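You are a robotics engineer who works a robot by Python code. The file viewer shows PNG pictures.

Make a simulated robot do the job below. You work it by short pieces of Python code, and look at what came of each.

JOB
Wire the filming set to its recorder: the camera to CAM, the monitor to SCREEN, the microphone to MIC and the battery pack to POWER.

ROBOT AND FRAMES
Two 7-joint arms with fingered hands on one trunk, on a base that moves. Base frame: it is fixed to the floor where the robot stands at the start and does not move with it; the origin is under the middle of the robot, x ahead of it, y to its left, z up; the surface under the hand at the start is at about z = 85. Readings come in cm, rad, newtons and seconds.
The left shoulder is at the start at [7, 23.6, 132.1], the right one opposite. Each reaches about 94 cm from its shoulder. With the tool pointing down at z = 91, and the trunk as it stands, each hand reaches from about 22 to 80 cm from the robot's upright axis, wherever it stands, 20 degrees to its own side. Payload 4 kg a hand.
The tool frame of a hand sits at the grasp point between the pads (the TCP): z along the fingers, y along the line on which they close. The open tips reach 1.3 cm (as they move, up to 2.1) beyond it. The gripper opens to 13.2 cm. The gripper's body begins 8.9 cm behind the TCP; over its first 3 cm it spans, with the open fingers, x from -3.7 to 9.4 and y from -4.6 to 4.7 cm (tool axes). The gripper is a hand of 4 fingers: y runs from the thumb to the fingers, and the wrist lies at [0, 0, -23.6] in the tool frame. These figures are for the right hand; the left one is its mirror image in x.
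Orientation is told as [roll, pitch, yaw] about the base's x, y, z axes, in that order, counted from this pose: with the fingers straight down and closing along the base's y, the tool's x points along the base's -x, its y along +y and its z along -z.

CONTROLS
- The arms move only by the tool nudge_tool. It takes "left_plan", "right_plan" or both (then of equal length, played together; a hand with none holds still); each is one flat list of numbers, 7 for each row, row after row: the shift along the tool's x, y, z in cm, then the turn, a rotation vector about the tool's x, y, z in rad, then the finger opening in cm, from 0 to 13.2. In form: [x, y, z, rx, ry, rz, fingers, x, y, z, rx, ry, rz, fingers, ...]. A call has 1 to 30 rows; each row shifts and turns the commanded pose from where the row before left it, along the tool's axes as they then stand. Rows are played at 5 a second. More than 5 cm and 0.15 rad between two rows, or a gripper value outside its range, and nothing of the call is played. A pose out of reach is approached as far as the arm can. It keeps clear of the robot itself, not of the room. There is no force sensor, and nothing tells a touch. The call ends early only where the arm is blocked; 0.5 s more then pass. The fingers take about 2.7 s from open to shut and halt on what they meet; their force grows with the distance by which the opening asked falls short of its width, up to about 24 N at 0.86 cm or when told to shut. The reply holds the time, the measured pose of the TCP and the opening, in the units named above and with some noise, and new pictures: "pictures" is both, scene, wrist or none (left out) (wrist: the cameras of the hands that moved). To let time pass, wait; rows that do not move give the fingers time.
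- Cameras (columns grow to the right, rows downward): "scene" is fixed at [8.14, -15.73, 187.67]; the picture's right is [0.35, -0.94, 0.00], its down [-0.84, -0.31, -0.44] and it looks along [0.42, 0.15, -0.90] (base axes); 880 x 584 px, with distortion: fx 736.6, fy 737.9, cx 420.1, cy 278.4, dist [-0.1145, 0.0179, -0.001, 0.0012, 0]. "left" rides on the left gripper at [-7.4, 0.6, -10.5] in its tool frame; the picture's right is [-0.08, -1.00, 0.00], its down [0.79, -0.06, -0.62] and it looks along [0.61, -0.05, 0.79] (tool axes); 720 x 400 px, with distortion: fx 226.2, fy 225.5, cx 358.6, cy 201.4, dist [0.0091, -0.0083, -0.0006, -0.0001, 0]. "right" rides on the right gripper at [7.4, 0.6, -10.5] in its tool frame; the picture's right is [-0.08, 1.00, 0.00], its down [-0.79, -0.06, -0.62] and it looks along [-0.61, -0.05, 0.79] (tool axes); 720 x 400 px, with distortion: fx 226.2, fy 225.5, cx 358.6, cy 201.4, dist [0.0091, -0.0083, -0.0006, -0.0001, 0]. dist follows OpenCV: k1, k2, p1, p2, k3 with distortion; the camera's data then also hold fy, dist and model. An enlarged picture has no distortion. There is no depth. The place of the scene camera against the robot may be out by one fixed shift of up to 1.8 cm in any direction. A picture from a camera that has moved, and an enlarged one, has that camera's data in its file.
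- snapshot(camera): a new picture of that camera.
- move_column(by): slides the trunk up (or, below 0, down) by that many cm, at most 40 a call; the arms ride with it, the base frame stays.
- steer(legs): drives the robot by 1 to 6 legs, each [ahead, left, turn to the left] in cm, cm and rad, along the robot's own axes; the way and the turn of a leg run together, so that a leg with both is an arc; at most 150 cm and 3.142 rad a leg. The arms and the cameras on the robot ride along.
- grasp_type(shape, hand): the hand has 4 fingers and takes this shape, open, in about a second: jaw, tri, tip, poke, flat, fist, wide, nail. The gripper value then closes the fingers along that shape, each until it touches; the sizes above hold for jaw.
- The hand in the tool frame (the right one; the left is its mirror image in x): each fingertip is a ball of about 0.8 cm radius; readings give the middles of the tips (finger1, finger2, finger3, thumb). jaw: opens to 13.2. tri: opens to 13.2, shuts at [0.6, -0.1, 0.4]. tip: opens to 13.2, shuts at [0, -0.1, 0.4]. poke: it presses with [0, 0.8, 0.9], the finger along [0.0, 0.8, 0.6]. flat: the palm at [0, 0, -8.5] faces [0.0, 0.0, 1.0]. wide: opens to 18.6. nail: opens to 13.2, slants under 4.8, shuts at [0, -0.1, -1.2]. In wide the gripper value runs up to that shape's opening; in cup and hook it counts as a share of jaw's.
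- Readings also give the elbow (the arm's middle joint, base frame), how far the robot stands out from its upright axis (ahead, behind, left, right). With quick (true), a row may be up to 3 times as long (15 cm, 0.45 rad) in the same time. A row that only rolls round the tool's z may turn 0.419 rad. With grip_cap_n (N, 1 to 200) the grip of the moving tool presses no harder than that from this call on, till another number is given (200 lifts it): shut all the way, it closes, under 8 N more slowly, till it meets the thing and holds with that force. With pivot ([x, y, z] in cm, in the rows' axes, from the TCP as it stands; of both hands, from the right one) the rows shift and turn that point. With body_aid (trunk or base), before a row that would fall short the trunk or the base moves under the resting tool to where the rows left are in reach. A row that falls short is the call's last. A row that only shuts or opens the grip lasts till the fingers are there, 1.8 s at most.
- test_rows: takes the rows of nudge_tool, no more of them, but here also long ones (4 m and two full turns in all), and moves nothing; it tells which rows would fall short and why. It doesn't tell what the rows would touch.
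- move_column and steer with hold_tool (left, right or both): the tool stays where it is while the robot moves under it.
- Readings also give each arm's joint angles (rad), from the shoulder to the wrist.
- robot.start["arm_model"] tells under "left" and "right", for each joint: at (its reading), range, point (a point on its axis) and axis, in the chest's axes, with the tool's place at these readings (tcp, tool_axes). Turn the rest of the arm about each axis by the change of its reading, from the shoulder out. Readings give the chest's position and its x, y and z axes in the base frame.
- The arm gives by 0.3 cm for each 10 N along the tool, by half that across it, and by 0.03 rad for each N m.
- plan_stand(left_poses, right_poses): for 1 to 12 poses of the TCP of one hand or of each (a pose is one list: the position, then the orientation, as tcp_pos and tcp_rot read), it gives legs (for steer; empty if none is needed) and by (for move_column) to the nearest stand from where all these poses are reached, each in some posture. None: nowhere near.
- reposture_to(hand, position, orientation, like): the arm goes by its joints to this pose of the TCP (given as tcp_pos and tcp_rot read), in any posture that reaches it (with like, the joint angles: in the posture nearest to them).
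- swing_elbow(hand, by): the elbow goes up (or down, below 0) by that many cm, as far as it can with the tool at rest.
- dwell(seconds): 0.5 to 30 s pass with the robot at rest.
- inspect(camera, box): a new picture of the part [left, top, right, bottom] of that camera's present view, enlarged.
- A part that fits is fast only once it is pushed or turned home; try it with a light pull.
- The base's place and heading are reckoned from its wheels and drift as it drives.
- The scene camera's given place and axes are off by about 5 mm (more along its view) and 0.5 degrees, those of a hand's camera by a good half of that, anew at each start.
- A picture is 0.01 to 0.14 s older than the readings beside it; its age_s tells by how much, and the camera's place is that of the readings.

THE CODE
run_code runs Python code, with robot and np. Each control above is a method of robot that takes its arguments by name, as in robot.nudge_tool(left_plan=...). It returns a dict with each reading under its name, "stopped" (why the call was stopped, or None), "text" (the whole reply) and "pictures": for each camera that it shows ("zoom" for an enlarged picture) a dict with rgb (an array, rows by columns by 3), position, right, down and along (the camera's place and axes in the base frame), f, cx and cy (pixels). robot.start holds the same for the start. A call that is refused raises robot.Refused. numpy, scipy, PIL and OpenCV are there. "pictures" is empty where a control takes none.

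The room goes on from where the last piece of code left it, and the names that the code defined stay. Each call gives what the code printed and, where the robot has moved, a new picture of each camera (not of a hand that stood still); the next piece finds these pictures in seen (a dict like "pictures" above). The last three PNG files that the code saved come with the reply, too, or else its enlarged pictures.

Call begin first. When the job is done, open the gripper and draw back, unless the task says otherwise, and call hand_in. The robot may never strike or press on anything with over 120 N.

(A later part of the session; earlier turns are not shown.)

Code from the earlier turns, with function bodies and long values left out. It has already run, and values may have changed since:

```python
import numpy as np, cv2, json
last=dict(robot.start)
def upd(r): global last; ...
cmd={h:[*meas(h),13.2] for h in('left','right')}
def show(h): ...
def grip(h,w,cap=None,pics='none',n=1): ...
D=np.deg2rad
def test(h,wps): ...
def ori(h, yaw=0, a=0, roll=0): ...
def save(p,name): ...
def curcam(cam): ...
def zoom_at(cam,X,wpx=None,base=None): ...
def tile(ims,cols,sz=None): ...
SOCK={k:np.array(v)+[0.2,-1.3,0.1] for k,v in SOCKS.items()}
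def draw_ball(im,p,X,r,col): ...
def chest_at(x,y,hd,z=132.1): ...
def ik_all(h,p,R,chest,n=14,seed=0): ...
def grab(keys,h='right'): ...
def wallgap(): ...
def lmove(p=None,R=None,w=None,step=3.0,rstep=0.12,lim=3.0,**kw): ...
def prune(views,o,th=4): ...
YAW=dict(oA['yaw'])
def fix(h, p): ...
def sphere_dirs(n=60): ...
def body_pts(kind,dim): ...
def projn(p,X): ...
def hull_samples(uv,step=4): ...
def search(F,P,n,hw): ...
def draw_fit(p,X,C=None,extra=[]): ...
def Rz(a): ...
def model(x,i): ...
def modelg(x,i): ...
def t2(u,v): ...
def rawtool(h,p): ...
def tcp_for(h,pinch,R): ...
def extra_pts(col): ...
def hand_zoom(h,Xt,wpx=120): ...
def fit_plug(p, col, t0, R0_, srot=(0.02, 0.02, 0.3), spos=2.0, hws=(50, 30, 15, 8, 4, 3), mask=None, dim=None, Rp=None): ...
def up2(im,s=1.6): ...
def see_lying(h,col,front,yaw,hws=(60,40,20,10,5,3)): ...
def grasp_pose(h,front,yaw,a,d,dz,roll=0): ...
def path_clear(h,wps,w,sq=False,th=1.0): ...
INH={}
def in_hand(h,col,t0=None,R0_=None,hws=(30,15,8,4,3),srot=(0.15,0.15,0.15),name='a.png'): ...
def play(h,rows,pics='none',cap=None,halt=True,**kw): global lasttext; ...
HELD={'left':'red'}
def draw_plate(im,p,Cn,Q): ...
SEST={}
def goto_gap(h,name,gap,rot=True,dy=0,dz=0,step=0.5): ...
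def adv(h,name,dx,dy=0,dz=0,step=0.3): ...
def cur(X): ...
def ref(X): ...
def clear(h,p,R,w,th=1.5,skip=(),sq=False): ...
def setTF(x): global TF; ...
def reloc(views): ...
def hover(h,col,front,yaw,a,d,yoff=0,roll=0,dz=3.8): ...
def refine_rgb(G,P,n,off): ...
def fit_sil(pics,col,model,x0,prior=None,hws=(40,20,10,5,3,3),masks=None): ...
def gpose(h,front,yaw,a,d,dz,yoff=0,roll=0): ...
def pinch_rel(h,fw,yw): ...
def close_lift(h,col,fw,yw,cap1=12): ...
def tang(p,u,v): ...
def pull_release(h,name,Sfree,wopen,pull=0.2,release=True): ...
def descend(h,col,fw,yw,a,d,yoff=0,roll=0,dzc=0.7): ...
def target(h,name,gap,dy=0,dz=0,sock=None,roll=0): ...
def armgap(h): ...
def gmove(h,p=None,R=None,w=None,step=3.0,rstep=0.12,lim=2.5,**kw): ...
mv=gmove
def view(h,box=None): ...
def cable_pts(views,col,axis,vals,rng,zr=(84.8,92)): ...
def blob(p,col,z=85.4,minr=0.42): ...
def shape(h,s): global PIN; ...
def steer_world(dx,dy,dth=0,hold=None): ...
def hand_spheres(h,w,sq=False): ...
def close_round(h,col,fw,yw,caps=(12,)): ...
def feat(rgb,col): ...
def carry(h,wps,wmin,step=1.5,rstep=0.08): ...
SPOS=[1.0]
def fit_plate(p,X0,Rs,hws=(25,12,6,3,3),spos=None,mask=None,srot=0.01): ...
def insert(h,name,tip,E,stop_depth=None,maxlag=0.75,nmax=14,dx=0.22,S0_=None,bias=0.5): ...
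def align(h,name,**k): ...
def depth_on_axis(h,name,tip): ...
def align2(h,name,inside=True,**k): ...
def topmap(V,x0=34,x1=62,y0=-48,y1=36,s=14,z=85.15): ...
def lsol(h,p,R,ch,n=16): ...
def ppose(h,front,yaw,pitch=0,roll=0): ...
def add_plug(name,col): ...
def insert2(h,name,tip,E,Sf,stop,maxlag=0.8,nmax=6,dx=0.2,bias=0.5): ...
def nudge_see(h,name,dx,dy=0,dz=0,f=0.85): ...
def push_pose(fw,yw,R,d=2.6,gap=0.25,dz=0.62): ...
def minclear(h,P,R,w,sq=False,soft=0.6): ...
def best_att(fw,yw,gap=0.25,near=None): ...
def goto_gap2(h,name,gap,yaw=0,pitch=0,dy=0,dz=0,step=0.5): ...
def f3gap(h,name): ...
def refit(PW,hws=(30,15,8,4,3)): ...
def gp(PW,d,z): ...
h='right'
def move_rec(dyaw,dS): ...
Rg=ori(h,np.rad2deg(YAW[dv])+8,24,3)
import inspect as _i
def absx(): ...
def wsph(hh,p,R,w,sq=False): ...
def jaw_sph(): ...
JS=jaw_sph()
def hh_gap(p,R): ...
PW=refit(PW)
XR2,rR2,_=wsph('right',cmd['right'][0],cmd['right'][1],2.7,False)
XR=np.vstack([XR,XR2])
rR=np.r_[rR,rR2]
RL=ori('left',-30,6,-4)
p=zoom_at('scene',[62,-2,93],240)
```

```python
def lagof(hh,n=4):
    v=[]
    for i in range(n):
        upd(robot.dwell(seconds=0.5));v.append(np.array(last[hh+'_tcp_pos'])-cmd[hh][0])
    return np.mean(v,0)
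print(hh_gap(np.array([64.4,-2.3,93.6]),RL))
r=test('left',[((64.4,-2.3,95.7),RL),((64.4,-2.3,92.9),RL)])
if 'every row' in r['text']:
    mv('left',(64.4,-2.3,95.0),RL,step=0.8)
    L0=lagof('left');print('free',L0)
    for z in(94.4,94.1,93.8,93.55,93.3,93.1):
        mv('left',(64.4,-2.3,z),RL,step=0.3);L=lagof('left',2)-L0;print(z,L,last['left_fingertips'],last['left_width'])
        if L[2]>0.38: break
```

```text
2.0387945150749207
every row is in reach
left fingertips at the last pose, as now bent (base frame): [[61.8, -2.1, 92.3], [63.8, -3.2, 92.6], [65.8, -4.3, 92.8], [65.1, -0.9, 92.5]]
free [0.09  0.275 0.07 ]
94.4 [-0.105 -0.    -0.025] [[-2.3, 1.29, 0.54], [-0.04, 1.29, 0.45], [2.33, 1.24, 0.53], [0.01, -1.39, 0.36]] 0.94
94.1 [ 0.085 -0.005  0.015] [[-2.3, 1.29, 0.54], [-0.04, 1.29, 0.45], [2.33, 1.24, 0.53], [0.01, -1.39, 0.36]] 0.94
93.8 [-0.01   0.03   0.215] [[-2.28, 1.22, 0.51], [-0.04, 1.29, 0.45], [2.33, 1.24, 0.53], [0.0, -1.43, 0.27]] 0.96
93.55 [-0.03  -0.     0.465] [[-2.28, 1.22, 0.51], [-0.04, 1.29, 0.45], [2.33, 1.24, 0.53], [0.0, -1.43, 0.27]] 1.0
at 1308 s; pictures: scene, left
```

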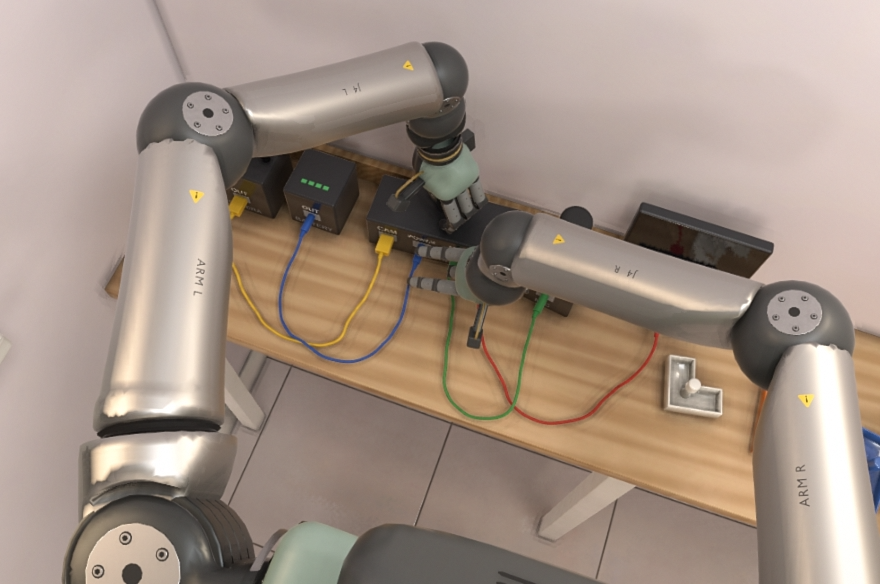

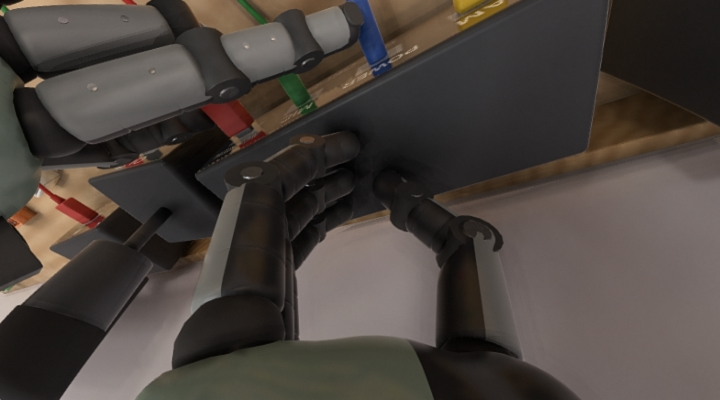

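```python
mv('left',(64.4,-2.3,93.4),RL,step=0.3);print(lagof('left',2)-L0)
PW=refit(PW);mv(h,gp(PW,2.35,0.08),Rg,step=0.3,rstep=0.04)
P,R=cmd[h][0],cmd[h][1];INH[h]=(R.T@(PW[0]-P),R.T@PW[1]);HELD[h]='red'
grip(h,0.9,cap=4);grip(h,0.9,cap=4,n=3);print(last[h+'_width']);grip(h,0.9,cap=200,n=4);print(last[h+'_width'])
upd(robot.dwell(seconds=0.5))
tip,E=align2(h,'SCREEN');show(h);f3gap(h,'SCREEN');print('ABS',absx(),lagof('left',2)-L0)
```

```text
[-0.01  0.02  0.61]
pinch in plug [-2.319  0.048  0.192] plug rpy [0.023 0.433 1.466] [(157, 0.16)]
1.82
1.81
tip rel socket [0.604 0.043 0.005] rpy [-0.075  1.535  0.619] | sock cmd [ 60.013 -10.167  88.744] pinch [-2.288 -0.03  -0.059] [(131, 0.12)] (array([36, 21,  0, 24]), 0.13)
   meas-cmd [ 0.238  0.116 -0.013] [-0.199 -0.101 -0.525] w 1.81
   => depth on axis 0.600
right pos [ 57.49 -10.1   89.15] rot [0.055, -0.419, 0.135] w 1.81 cmd [ 57.252 -10.216  89.163] j [1.525, -0.093, -1.967, 1.34, -1.011, -0.349, 1.274] elb [40.46, -39.28, 129.29] t 1316.2
   spare finger gap to the face 1.07
ABS 60.25503465258142 [-0.14  -0.18   0.685]
at 1317 s; pictures: scene, right, a.png
```

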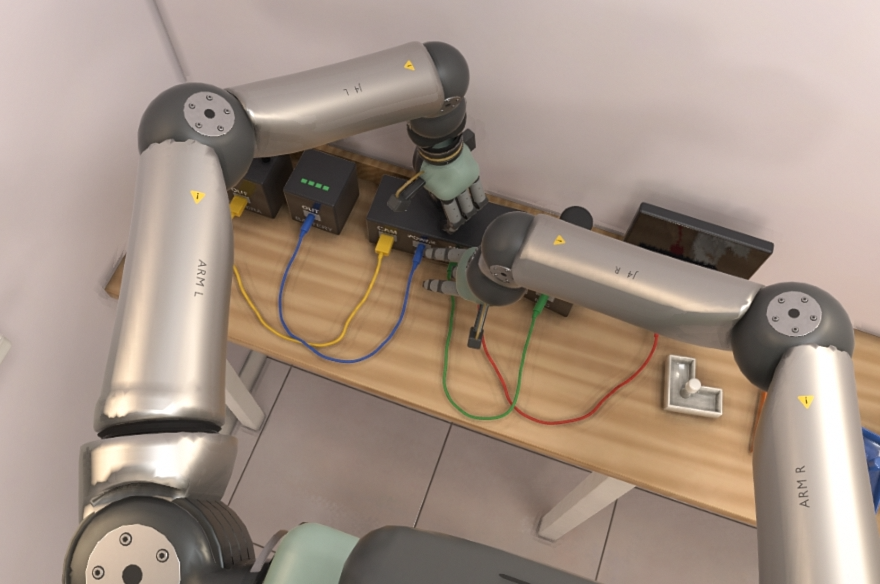

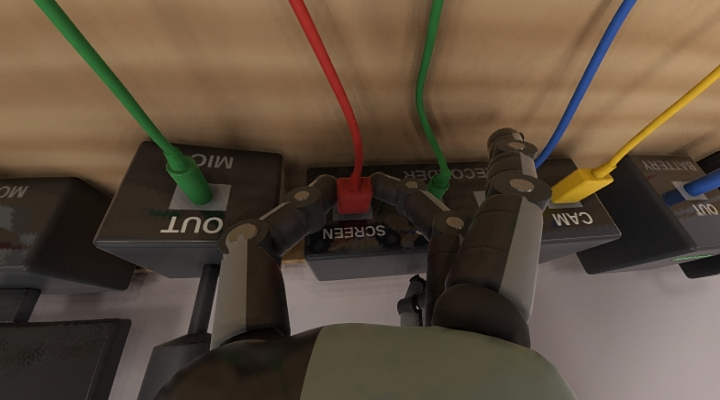

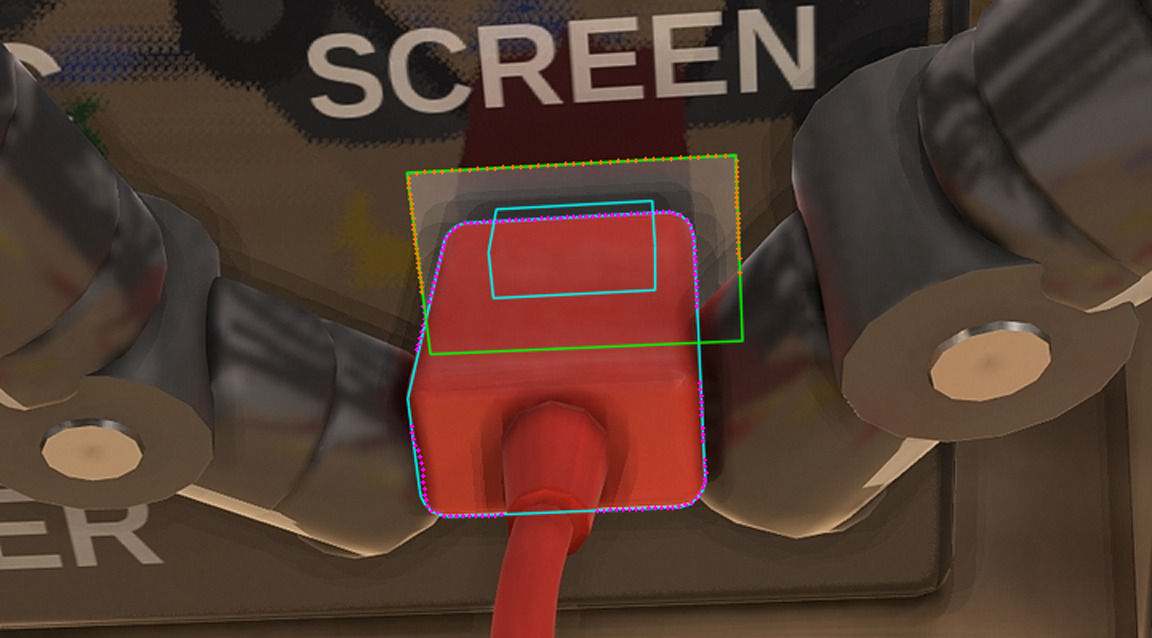

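```python
Sf=SEST[h,'SCREEN'].copy()
tip,E=insert2(h,'SCREEN',tip,E,Sf,0.85,maxlag=0.95,nmax=4,bias=0.0);print('ABS',absx())
for i in range(3):
    if tip[0]>0.85 or absx()>60.5: break
    tip,E=insert2(h,'SCREEN',tip,E,Sf,0.85,maxlag=1.15,nmax=1,dx=0.13,bias=0.0)
    print('ABS',absx())
f3gap(h,'SCREEN')
```

```text
step 0.2 0.02 -0.05 lag before 0.0
tip rel socket [0.599 0.041 0.009] rpy [-0.148  1.435  0.391] | sock cmd [ 60.179 -10.152  88.705] pinch [-2.248 -0.033 -0.07 ] [(133, 0.13)] (array([36, 22,  0, 24]), 0.13)
   meas-cmd [0.078 0.103 0.03 ] [-0.358  0.381 -0.464] w 1.81
   => depth on axis 0.602
step 0.2 0.01 -0.05 lag before 0.16
tip rel socket [0.596 0.04  0.021] rpy [ 0.089 -0.57   0.268] | sock cmd [ 60.346 -10.143  88.757] pinch [-2.214 -0.032 -0.074] [(138, 0.13)] (array([36, 23,  0, 25]), 0.13)
   meas-cmd [-0.181  0.066  0.17 ] [-0.358  0.381 -0.464] w 1.81
   => depth on axis 0.624
step 0.2 0.01 0.02 lag before 0.3
tip rel socket [0.612 0.041 0.02 ] rpy [ 0.148 -1.226  0.183] | sock cmd [ 60.509 -10.138  88.806] pinch [-2.195 -0.031 -0.068] [(141, 0.16)] (array([36, 21,  0, 26]), 0.15)
   meas-cmd [-0.351  0.053  0.12 ] [-0.421  0.171 -0.405] w 1.81
   => depth on axis 0.640
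step 0.2 0.01 0.04 lag before 0.46
tip rel socket [0.742 0.042 0.019] rpy [ 0.15  -0.597  0.132] | sock cmd [ 60.559 -10.14   88.822] pinch [-2.173 -0.026 -0.075] [(134, 0.12)] (array([36, 20,  0, 25]), 0.1)
   meas-cmd [-0.411  0.073  0.099] [-0.449  0.369 -0.405] w 1.82
   => depth on axis 0.767
lag [0.517 0.012 0.092]
ABS 60.12301180371336
step 0.13 0.0 0.02 lag before 0.52
tip rel socket [0.833 0.046 0.024] rpy [ 0.25  -1.657  0.02 ] | sock cmd [ 60.599 -10.144  88.892] pinch [-2.177 -0.028 -0.074] [(134, 0.13)] (array([36, 18,  0, 25]), 0.11)
   meas-cmd [-0.421  0.106 -0.051] [-0.296  0.592 -0.124] w 1.82
   => depth on axis 0.867
lag [0.549 0.007 0.166]
ABS 60.14469747024665
   spare finger gap to the face 0.69
at 1323 s; pictures: scene, right, a.png
```

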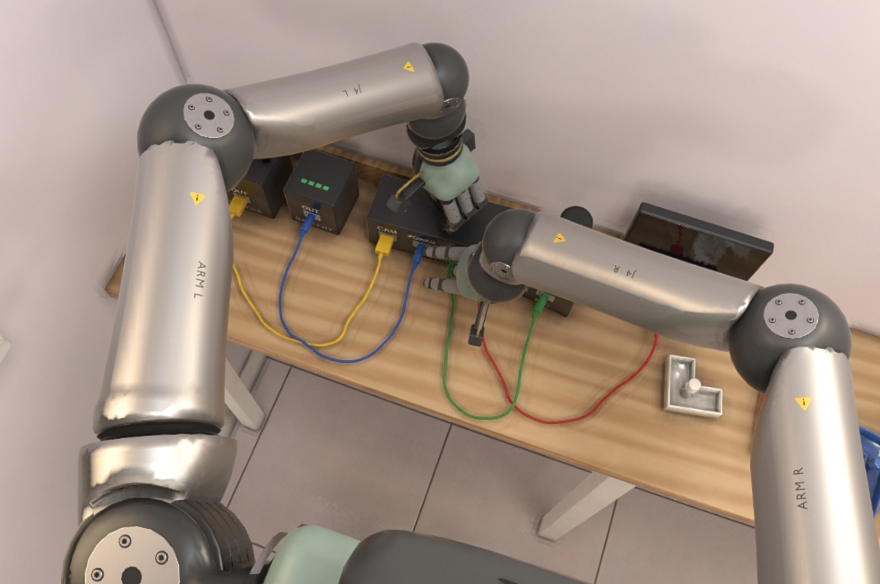

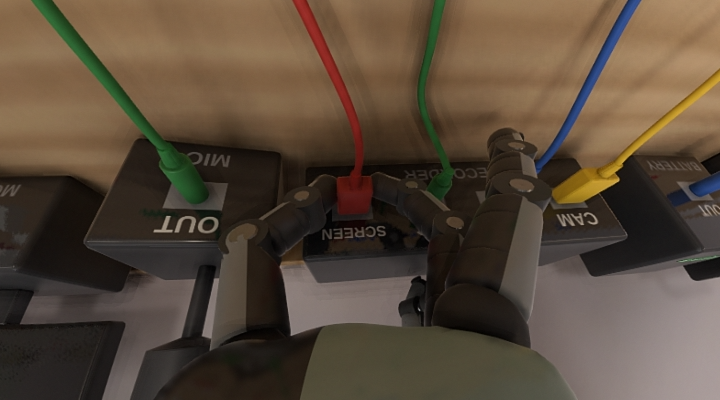

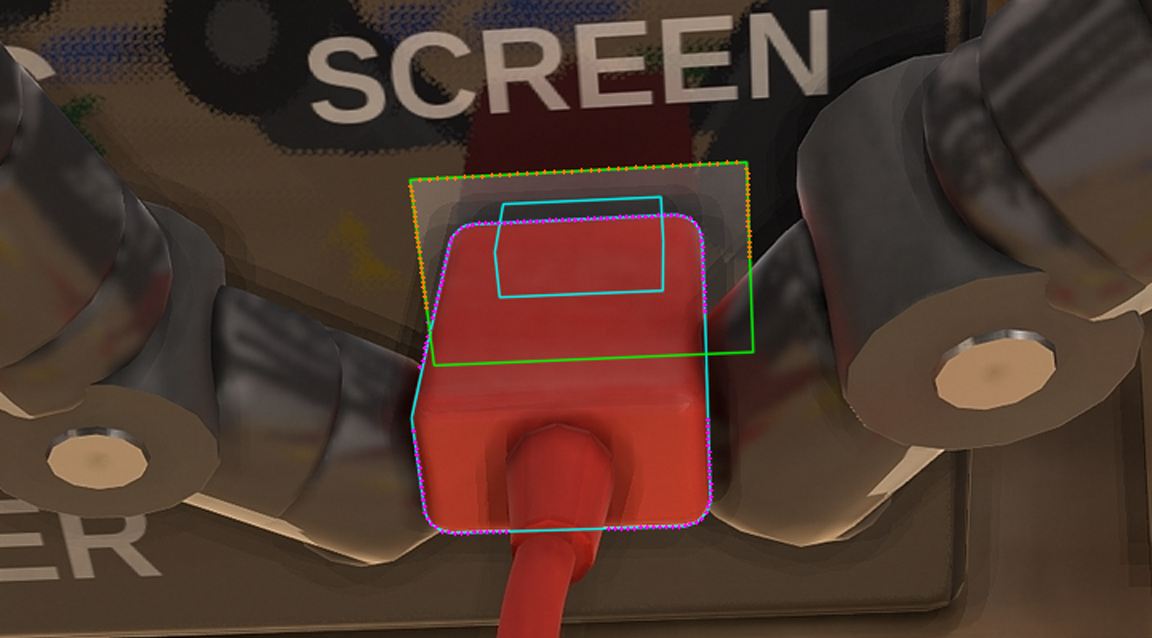

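```python
SPOS[0]=0.12
for i in range(3):
    tip,E=nudge_see(h,'SCREEN',0.14,0,float(np.clip(-0.9*2.1*D(E[1]),-0.05,0.06)),f=0.5);print('ABS',absx())
    if (Rz(YAW['rec']).T@(SEST[h,'SCREEN']-Sf))[0]>0.85: break
SPOS[0]=1.0
f3gap(h,'SCREEN')
```

```text
tip rel socket [0.929 0.051 0.015] rpy [ 0.108 -0.602  0.186] | sock cmd [ 60.643 -10.138  88.9  ] pinch [-2.174 -0.028 -0.075] [(132, 0.13)] (array([36, 16,  0, 20]), 0.09)
   meas-cmd [-0.521  0.073  0.005] [-0.582  0.652 -0.045] w 1.82
   => depth on axis 0.942
   lag [0.613 0.013 0.164]
ABS 60.109209000434376
tip rel socket [0.957 0.056 0.021] rpy [ 0.24  -1.069  0.416] | sock cmd [ 60.73  -10.136  88.935] pinch [-2.15  -0.021 -0.071] [(133, 0.13)] (array([36, 16,  0, 24]), 0.09)
   meas-cmd [-0.601  0.07  -0.105] [-0.519  0.863 -0.104] w 1.82
   => depth on axis 0.980
   lag [0.689 0.012 0.204]
ABS 60.105477202169304
tip rel socket [0.969 0.061 0.017] rpy [ 0.216 -0.942  0.705] | sock cmd [ 60.853 -10.126  88.957] pinch [-2.145 -0.018 -0.061] [(133, 0.1)] (array([36, 18,  0, 25]), 0.13)
   meas-cmd [-0.701  0.047 -0.12 ] [-0.519  0.863 -0.104] w 1.82
   => depth on axis 0.984
   lag [0.822 0.021 0.222]
ABS 60.137471467664554
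   spare finger gap to the face 0.54
at 1326 s; pictures: scene, a.png
```

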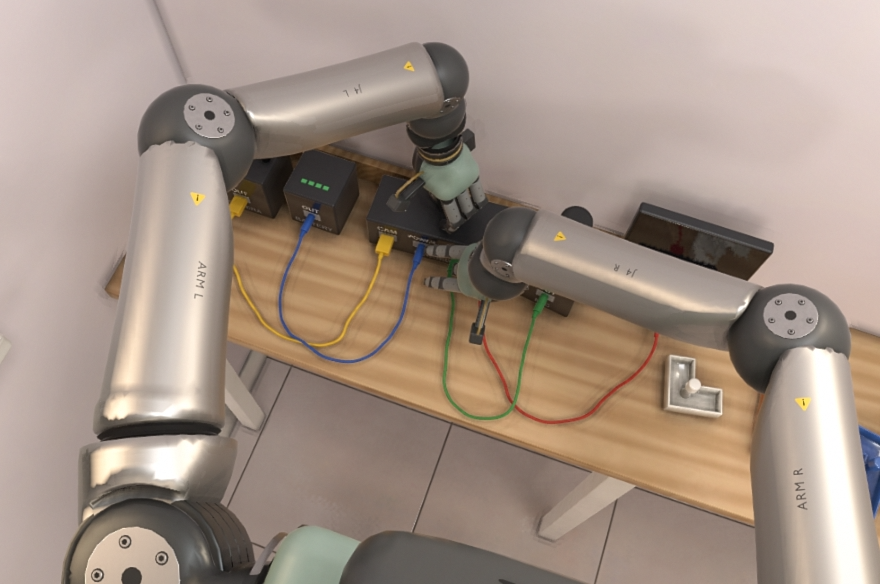

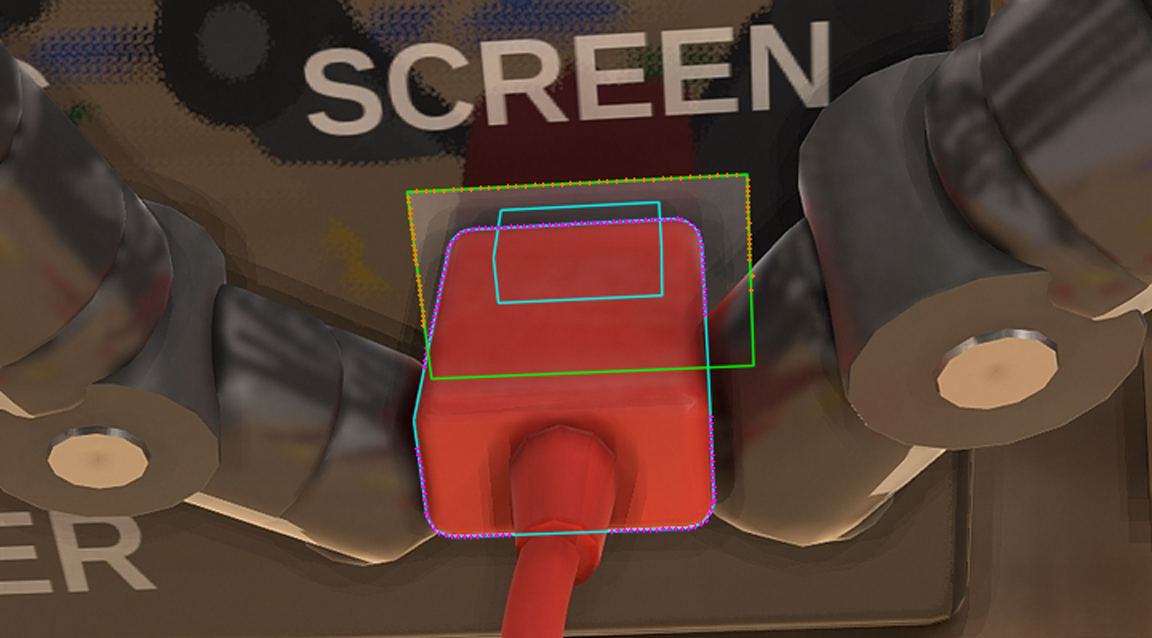

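```python
tip,E=nudge_see(h,'SCREEN',-0.45,0,-0.06)
tip,E=nudge_see(h,'SCREEN',-0.42,0,-0.06)
tip,E=nudge_see(h,'SCREEN',-0.28,0,0)
print('ABS',absx())
```

```text
tip rel socket [0.979 0.065 0.009] rpy [ 0.266 -0.86   0.902] | sock cmd [ 60.458 -10.134  88.896] pinch [-2.211 -0.012 -0.056] [(129, 0.13)] (array([36, 18,  0, 26]), 0.14)
   meas-cmd [-0.281  0.057 -0.07 ] [-0.54   0.356 -0.345] w 1.82
   => depth on axis 0.975
   lag [0.446 0.023 0.152]
tip rel socket [0.97  0.062 0.002] rpy [ 0.239 -0.414  0.96 ] | sock cmd [ 60.083 -10.137  88.826] pinch [-2.245 -0.011 -0.062] [(127, 0.15)] (array([36, 20,  0, 27]), 0.17)
   meas-cmd [ 0.089  0.067 -0.01 ] [-0.484 -0.04  -0.446] w 1.81
   => depth on axis 0.952
   lag [0.084 0.03  0.076]
tip rel socket [ 0.96   0.063 -0.011] rpy [0.218 0.52  0.991] | sock cmd [ 59.853 -10.144  88.783] pinch [-2.284 -0.008 -0.058] [(126, 0.12)] (array([36, 18,  0, 25]), 0.18)
   meas-cmd [0.339 0.153 0.08 ] [-0.416 -0.534 -0.847] w 1.81
   => depth on axis 0.918
   lag [-0.122  0.03   0.02 ]
ABS 60.23373126896379
at 1329 s; pictures: scene, a.png
```

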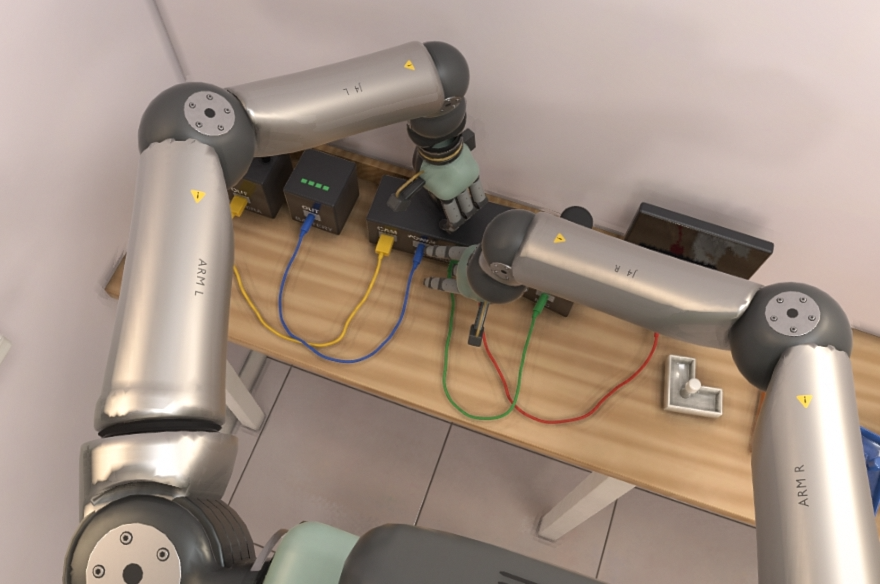

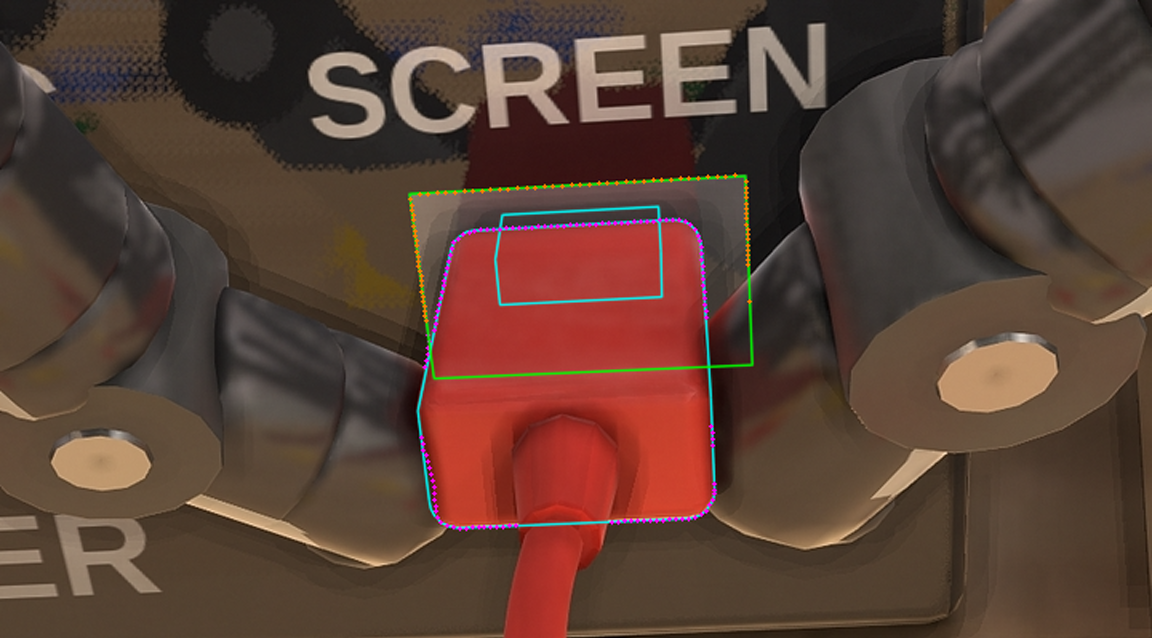

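```python
tip,E=nudge_see(h,'SCREEN',0.55,0,0.04)
tip,E=nudge_see(h,'SCREEN',0.45,0,0.05)
tip,E=nudge_see(h,'SCREEN',-0.62,0,-0.07)
grip(h,2.8);upd(robot.dwell(seconds=0.5))
tip,E=align2(h,'SCREEN');show(h)
```

```text
tip rel socket [ 0.952  0.061 -0.004] rpy [0.233 0.737 0.824] | sock cmd [ 60.35 -10.14  88.8 ] pinch [-2.224 -0.008 -0.053] [(123, 0.1)] (array([36, 18,  0, 23]), 0.15)
   meas-cmd [-0.161  0.141  0.07 ] [-0.421  0.17  -0.305] w 1.81
   => depth on axis 0.925
   lag [0.361 0.021 0.044]
tip rel socket [0.949 0.057 0.003] rpy [0.228 0.561 0.749] | sock cmd [ 60.747 -10.13   88.859] pinch [-2.167 -0.01  -0.06 ] [(127, 0.1)] (array([36, 17,  0, 22]), 0.13)
   meas-cmd [-0.411  0.08  -0.05 ] [-0.687  0.738 -0.085] w 1.81
   => depth on axis 0.937
   lag [0.742 0.021 0.111]
tip rel socket [ 0.952  0.061 -0.007] rpy [0.305 0.83  0.953] | sock cmd [ 60.188 -10.136  88.787] pinch [-2.232 -0.009 -0.062] [(124, 0.1)] (array([36, 17,  0, 26]), 0.17)
   meas-cmd [0.179 0.074 0.07 ] [-0.226  0.097 -0.424] w 1.81
   => depth on axis 0.917
   lag [0.207 0.029 0.028]
tip rel socket [0.903 0.048 0.015] rpy [0.527 0.175 0.665] | sock cmd [ 60.128 -10.179  88.694] pinch [-2.122  0.029  0.044] [(159, 0.14)] (array([36, 27,  2, 19]), 0.19)
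   meas-cmd [0.109 0.074 0.12 ] [-0.393 -0.027 -0.506] w 2.72
   => depth on axis 0.918
right pos [ 57.94 -10.08  89.27] rot [0.053, -0.418, 0.136] w 2.72 cmd [ 57.831 -10.154  89.15 ] j [1.52, -0.093, -1.958, 1.318, -1.011, -0.344, 1.251] elb [40.38, -39.31, 129.21] t 1335.7
at 1336 s; pictures: scene, right, a.png
```

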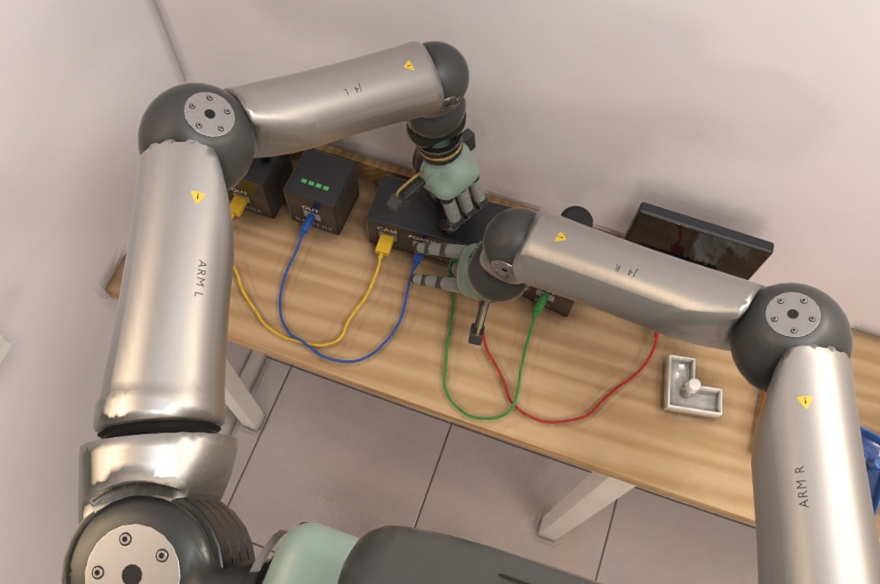

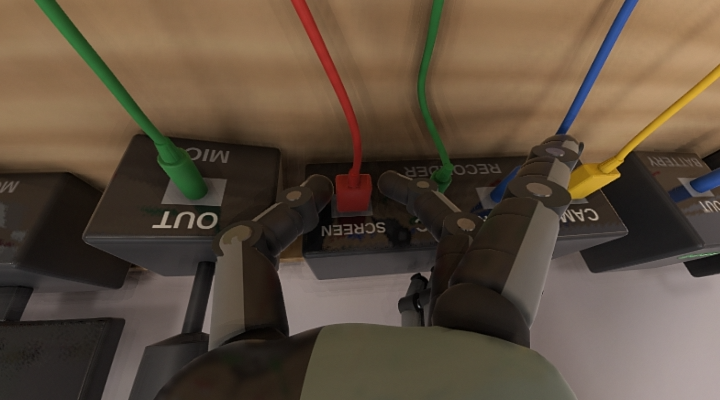

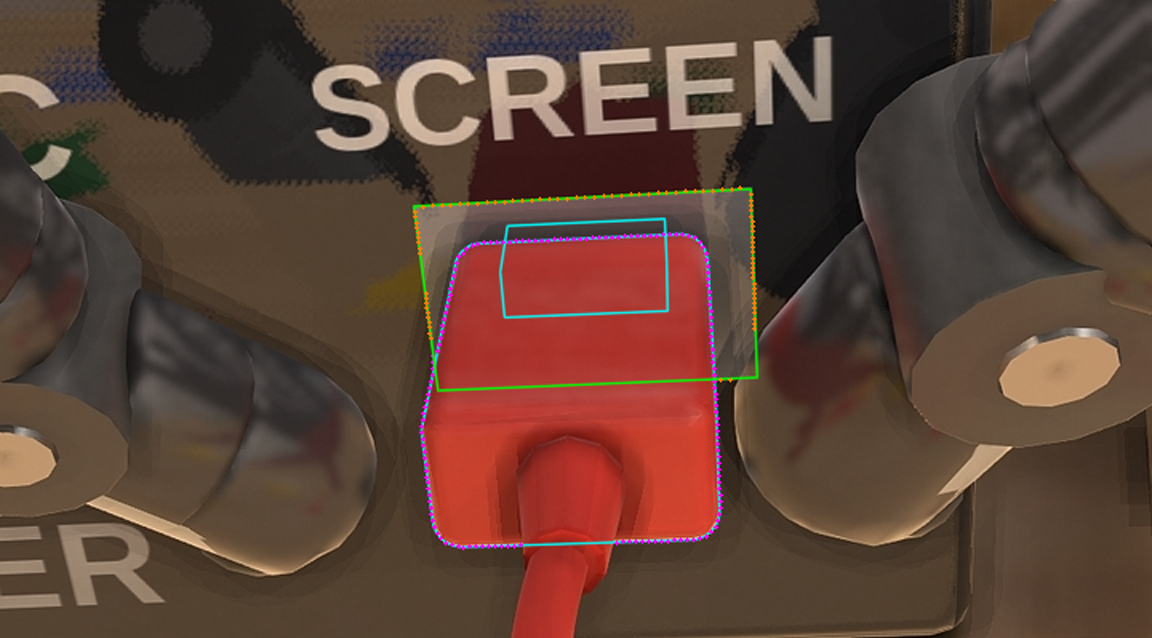

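```python
HELD[h]=None
mv(h,cmd[h][0]+[-0.7,0,2.2],step=0.6)
mv(h,cmd[h][0]+[-2.8,-0.3,5],step=1.5)
mv('left',(64.4,-2.3,95.5),RL,step=0.5)
mv('left',(63.0,3,102),RL,step=2)
mv('left',(54,14,109),RL,step=3)
show('left');show('right')
p=view(h,[120,20,600,287]); save(p['rgb'],'v1.png')
p=zoom_at('scene',[59,-2,88],240); save(p['rgb'],'v2.png')
```

```text
left pos [ 53.89  14.13 109.03] rot [0.075, 0.099, 2.627] w 1.05 cmd [ 54.  14. 109.] j [2.154, 0.977, -2.15, 1.7, -1.33, 0.354, 0.171] elb [25.58, 28.86, 142.38] t 1349.2
right pos [ 54.66 -10.33  96.31] rot [0.054, -0.417, 0.136] w 2.72 cmd [ 54.331 -10.454  96.35 ] j [1.641, -0.045, -1.861, 1.539, -1.168, -0.332, 1.419] elb [40.88, -40.69, 133.91] t 1349.2
at 1350 s; pictures: scene, right, left, v1.png, v2.png
```

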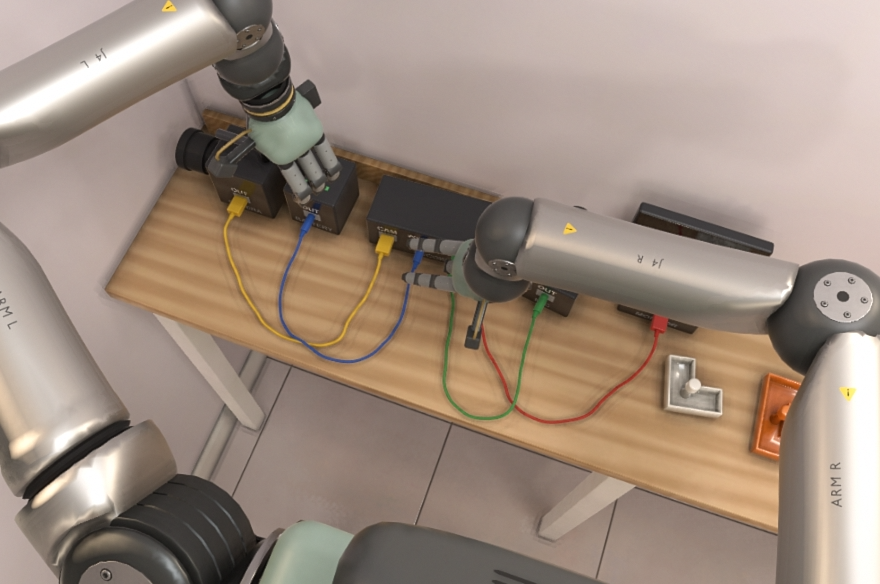

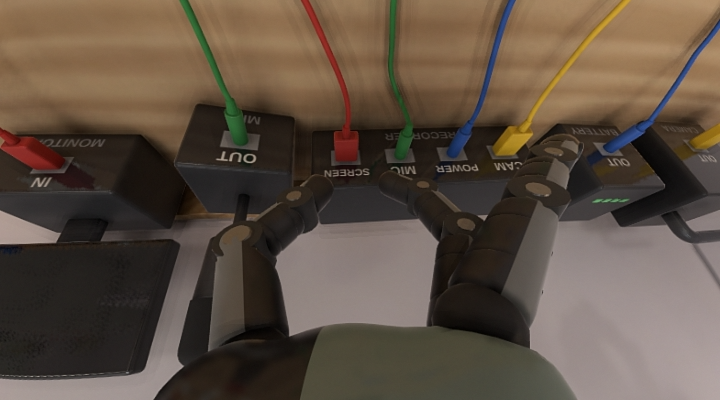

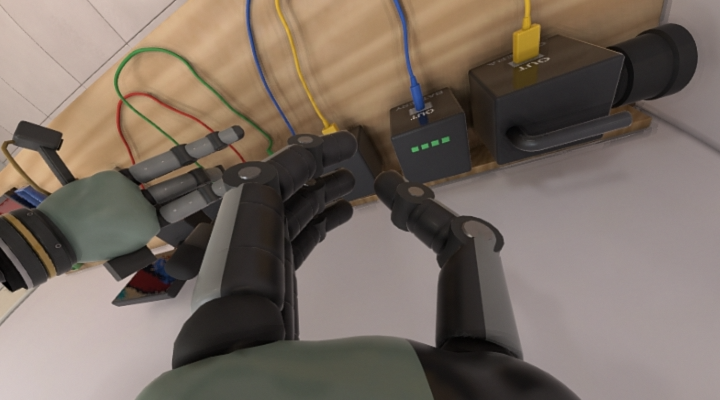

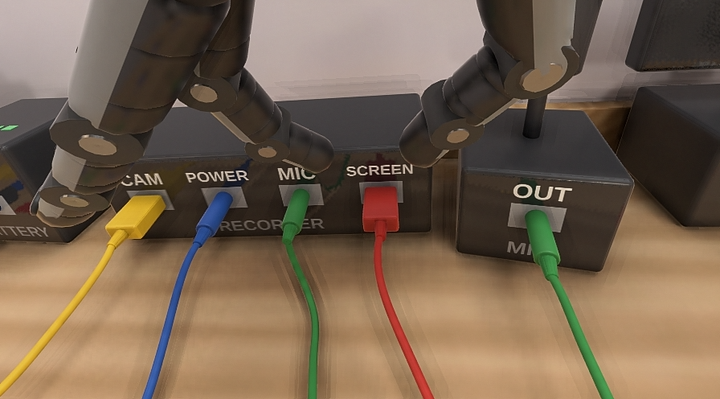

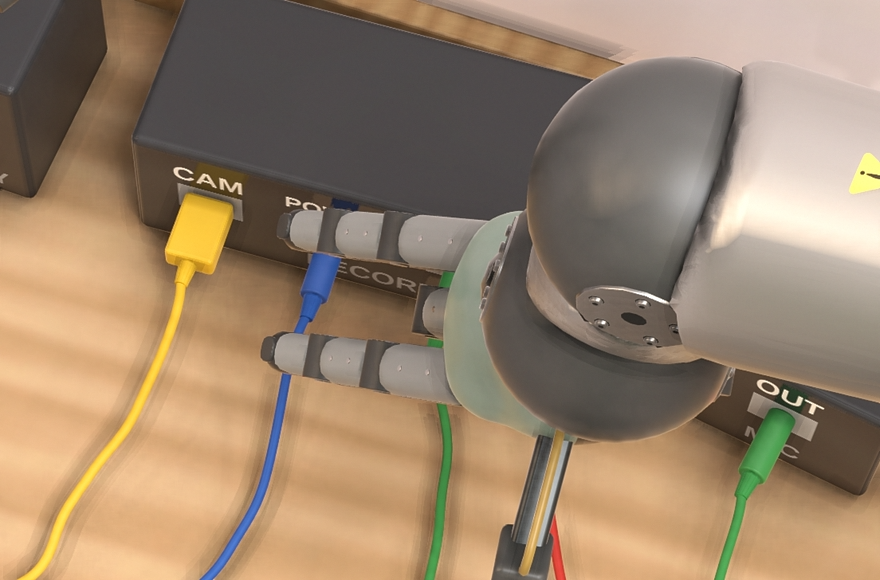

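```python
mv(h,(48,-16,102),ori('right',9,24,0),step=3)
mv(h,(46,-28,103),ori('right',20,22,0),step=3);show(h)
upd(robot.dwell(seconds=0.5))
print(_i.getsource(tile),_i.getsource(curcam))
ims=[]
for n in('camera','battery'):
    p=zoom_at('left',SOCK[n]+[-1,0,0],60)
    if p is not None: ims.append(p['rgb'])
for n in('mic','monitor'):
    p=zoom_at('right',SOCK[n]+[-1,0,0],70)
    if p is not None: ims.append(p['rgb'])
print(len(ims),[i.shape for i in ims])
while len(ims)<4: ims.append(ims[0]*0)
save(np.vstack([np.hstack(ims[:2]),np.hstack(ims[2:4])]),'v1.png')
p=zoom_at('scene',[58,-3,88],220); save(p['rgb'],'v2.png')
```

```text
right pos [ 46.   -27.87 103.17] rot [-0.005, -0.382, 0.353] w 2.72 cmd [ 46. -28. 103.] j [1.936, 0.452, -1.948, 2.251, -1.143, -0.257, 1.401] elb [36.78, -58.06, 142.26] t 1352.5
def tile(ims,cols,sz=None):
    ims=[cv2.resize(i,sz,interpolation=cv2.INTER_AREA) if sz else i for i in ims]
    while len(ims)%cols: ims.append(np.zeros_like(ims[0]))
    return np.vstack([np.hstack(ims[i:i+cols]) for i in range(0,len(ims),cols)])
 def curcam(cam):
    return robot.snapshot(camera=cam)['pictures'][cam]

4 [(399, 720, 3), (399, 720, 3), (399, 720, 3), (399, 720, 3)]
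at 1353 s; pictures: scene, right, v1.png, v2.png
```

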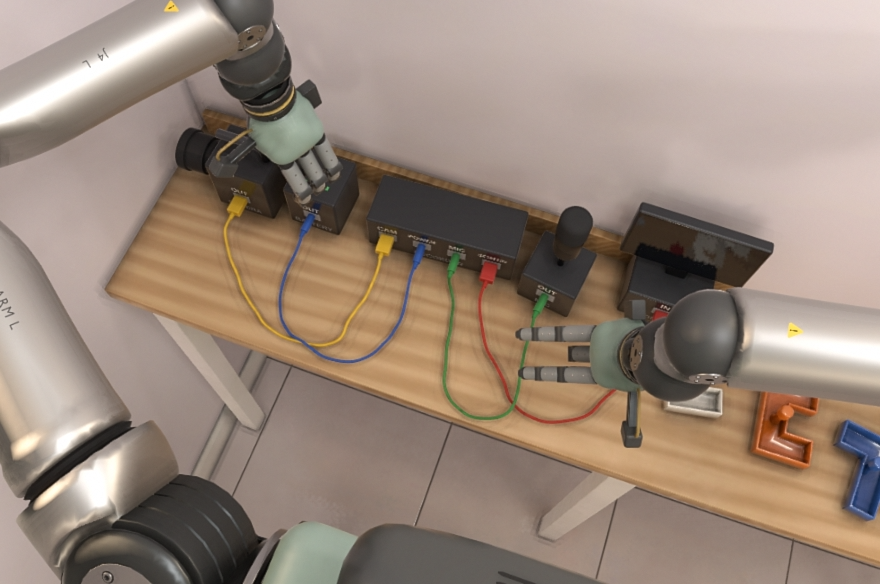

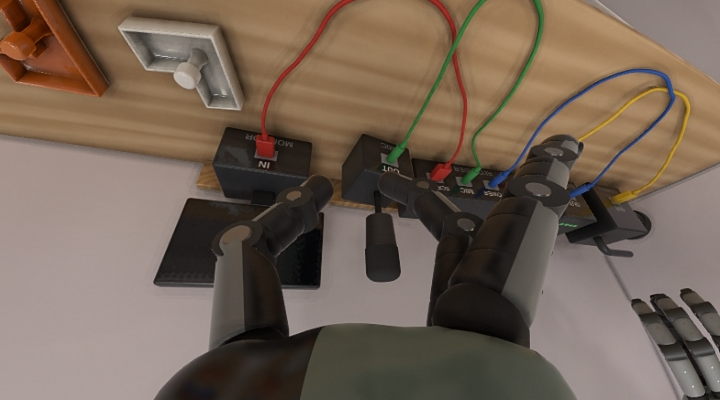

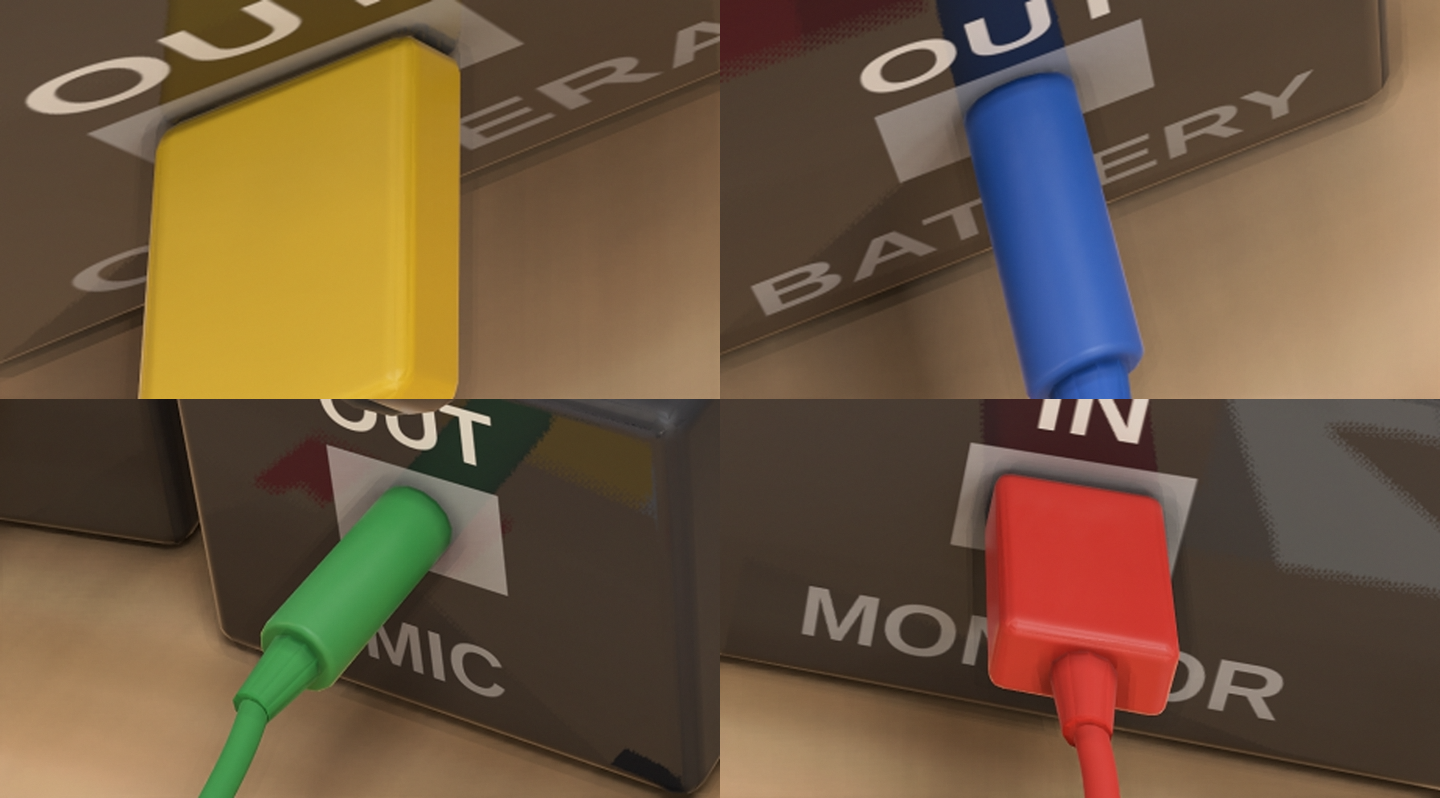

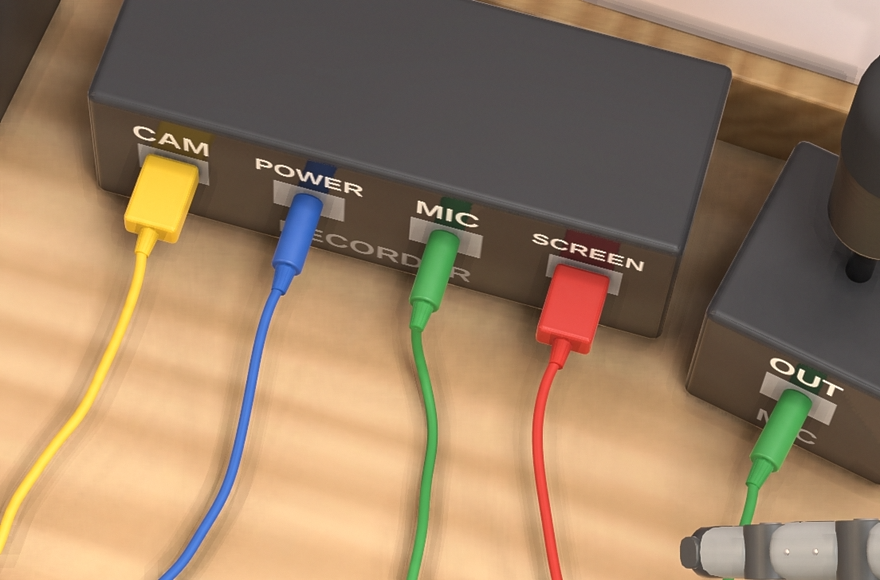

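```python
RV=ori('left',-85,5,0)
r=test('left',[((57.5,6,108),RV),((58.6,-3,105),RV)])
if 'every row' in r['text']:
    mv('left',(57.5,6,108),RV);mv('left',(58.6,-3,105),RV);upd(robot.dwell(seconds=0.6));show('left')
    b=curcam('left');print(b['position'])
    ims=[]
    for n in('CAM','POWER','MIC','SCREEN'):
        p=zoom_at('left',SOCK[n]+[-0.8,0,0],70,base=b)
        ims.append(p['rgb'] if p is not None else np.zeros((399,720,3),np.uint8))
    save(tile(ims,2),'v1.png')
```

```text
every row is in reach
left fingertips at the last pose, as now bent (base frame): [[57.0, -0.6, 104.4], [57.3, -2.9, 104.6], [57.5, -5.1, 104.8], [60.1, -2.6, 104.7]]
left pos [ 58.74  -2.86 105.03] rot [0.007, 0.086, 1.66] w 1.05 cmd [ 58.6  -3.  105. ] j [2.009, 0.522, -2.152, 1.559, -1.141, 0.422, -0.457] elb [35.46, 16.67, 143.92] t 1360.0
[ 57.41   5.36 114.9 ]
at 1360 s; pictures: scene, left, v1.png
```

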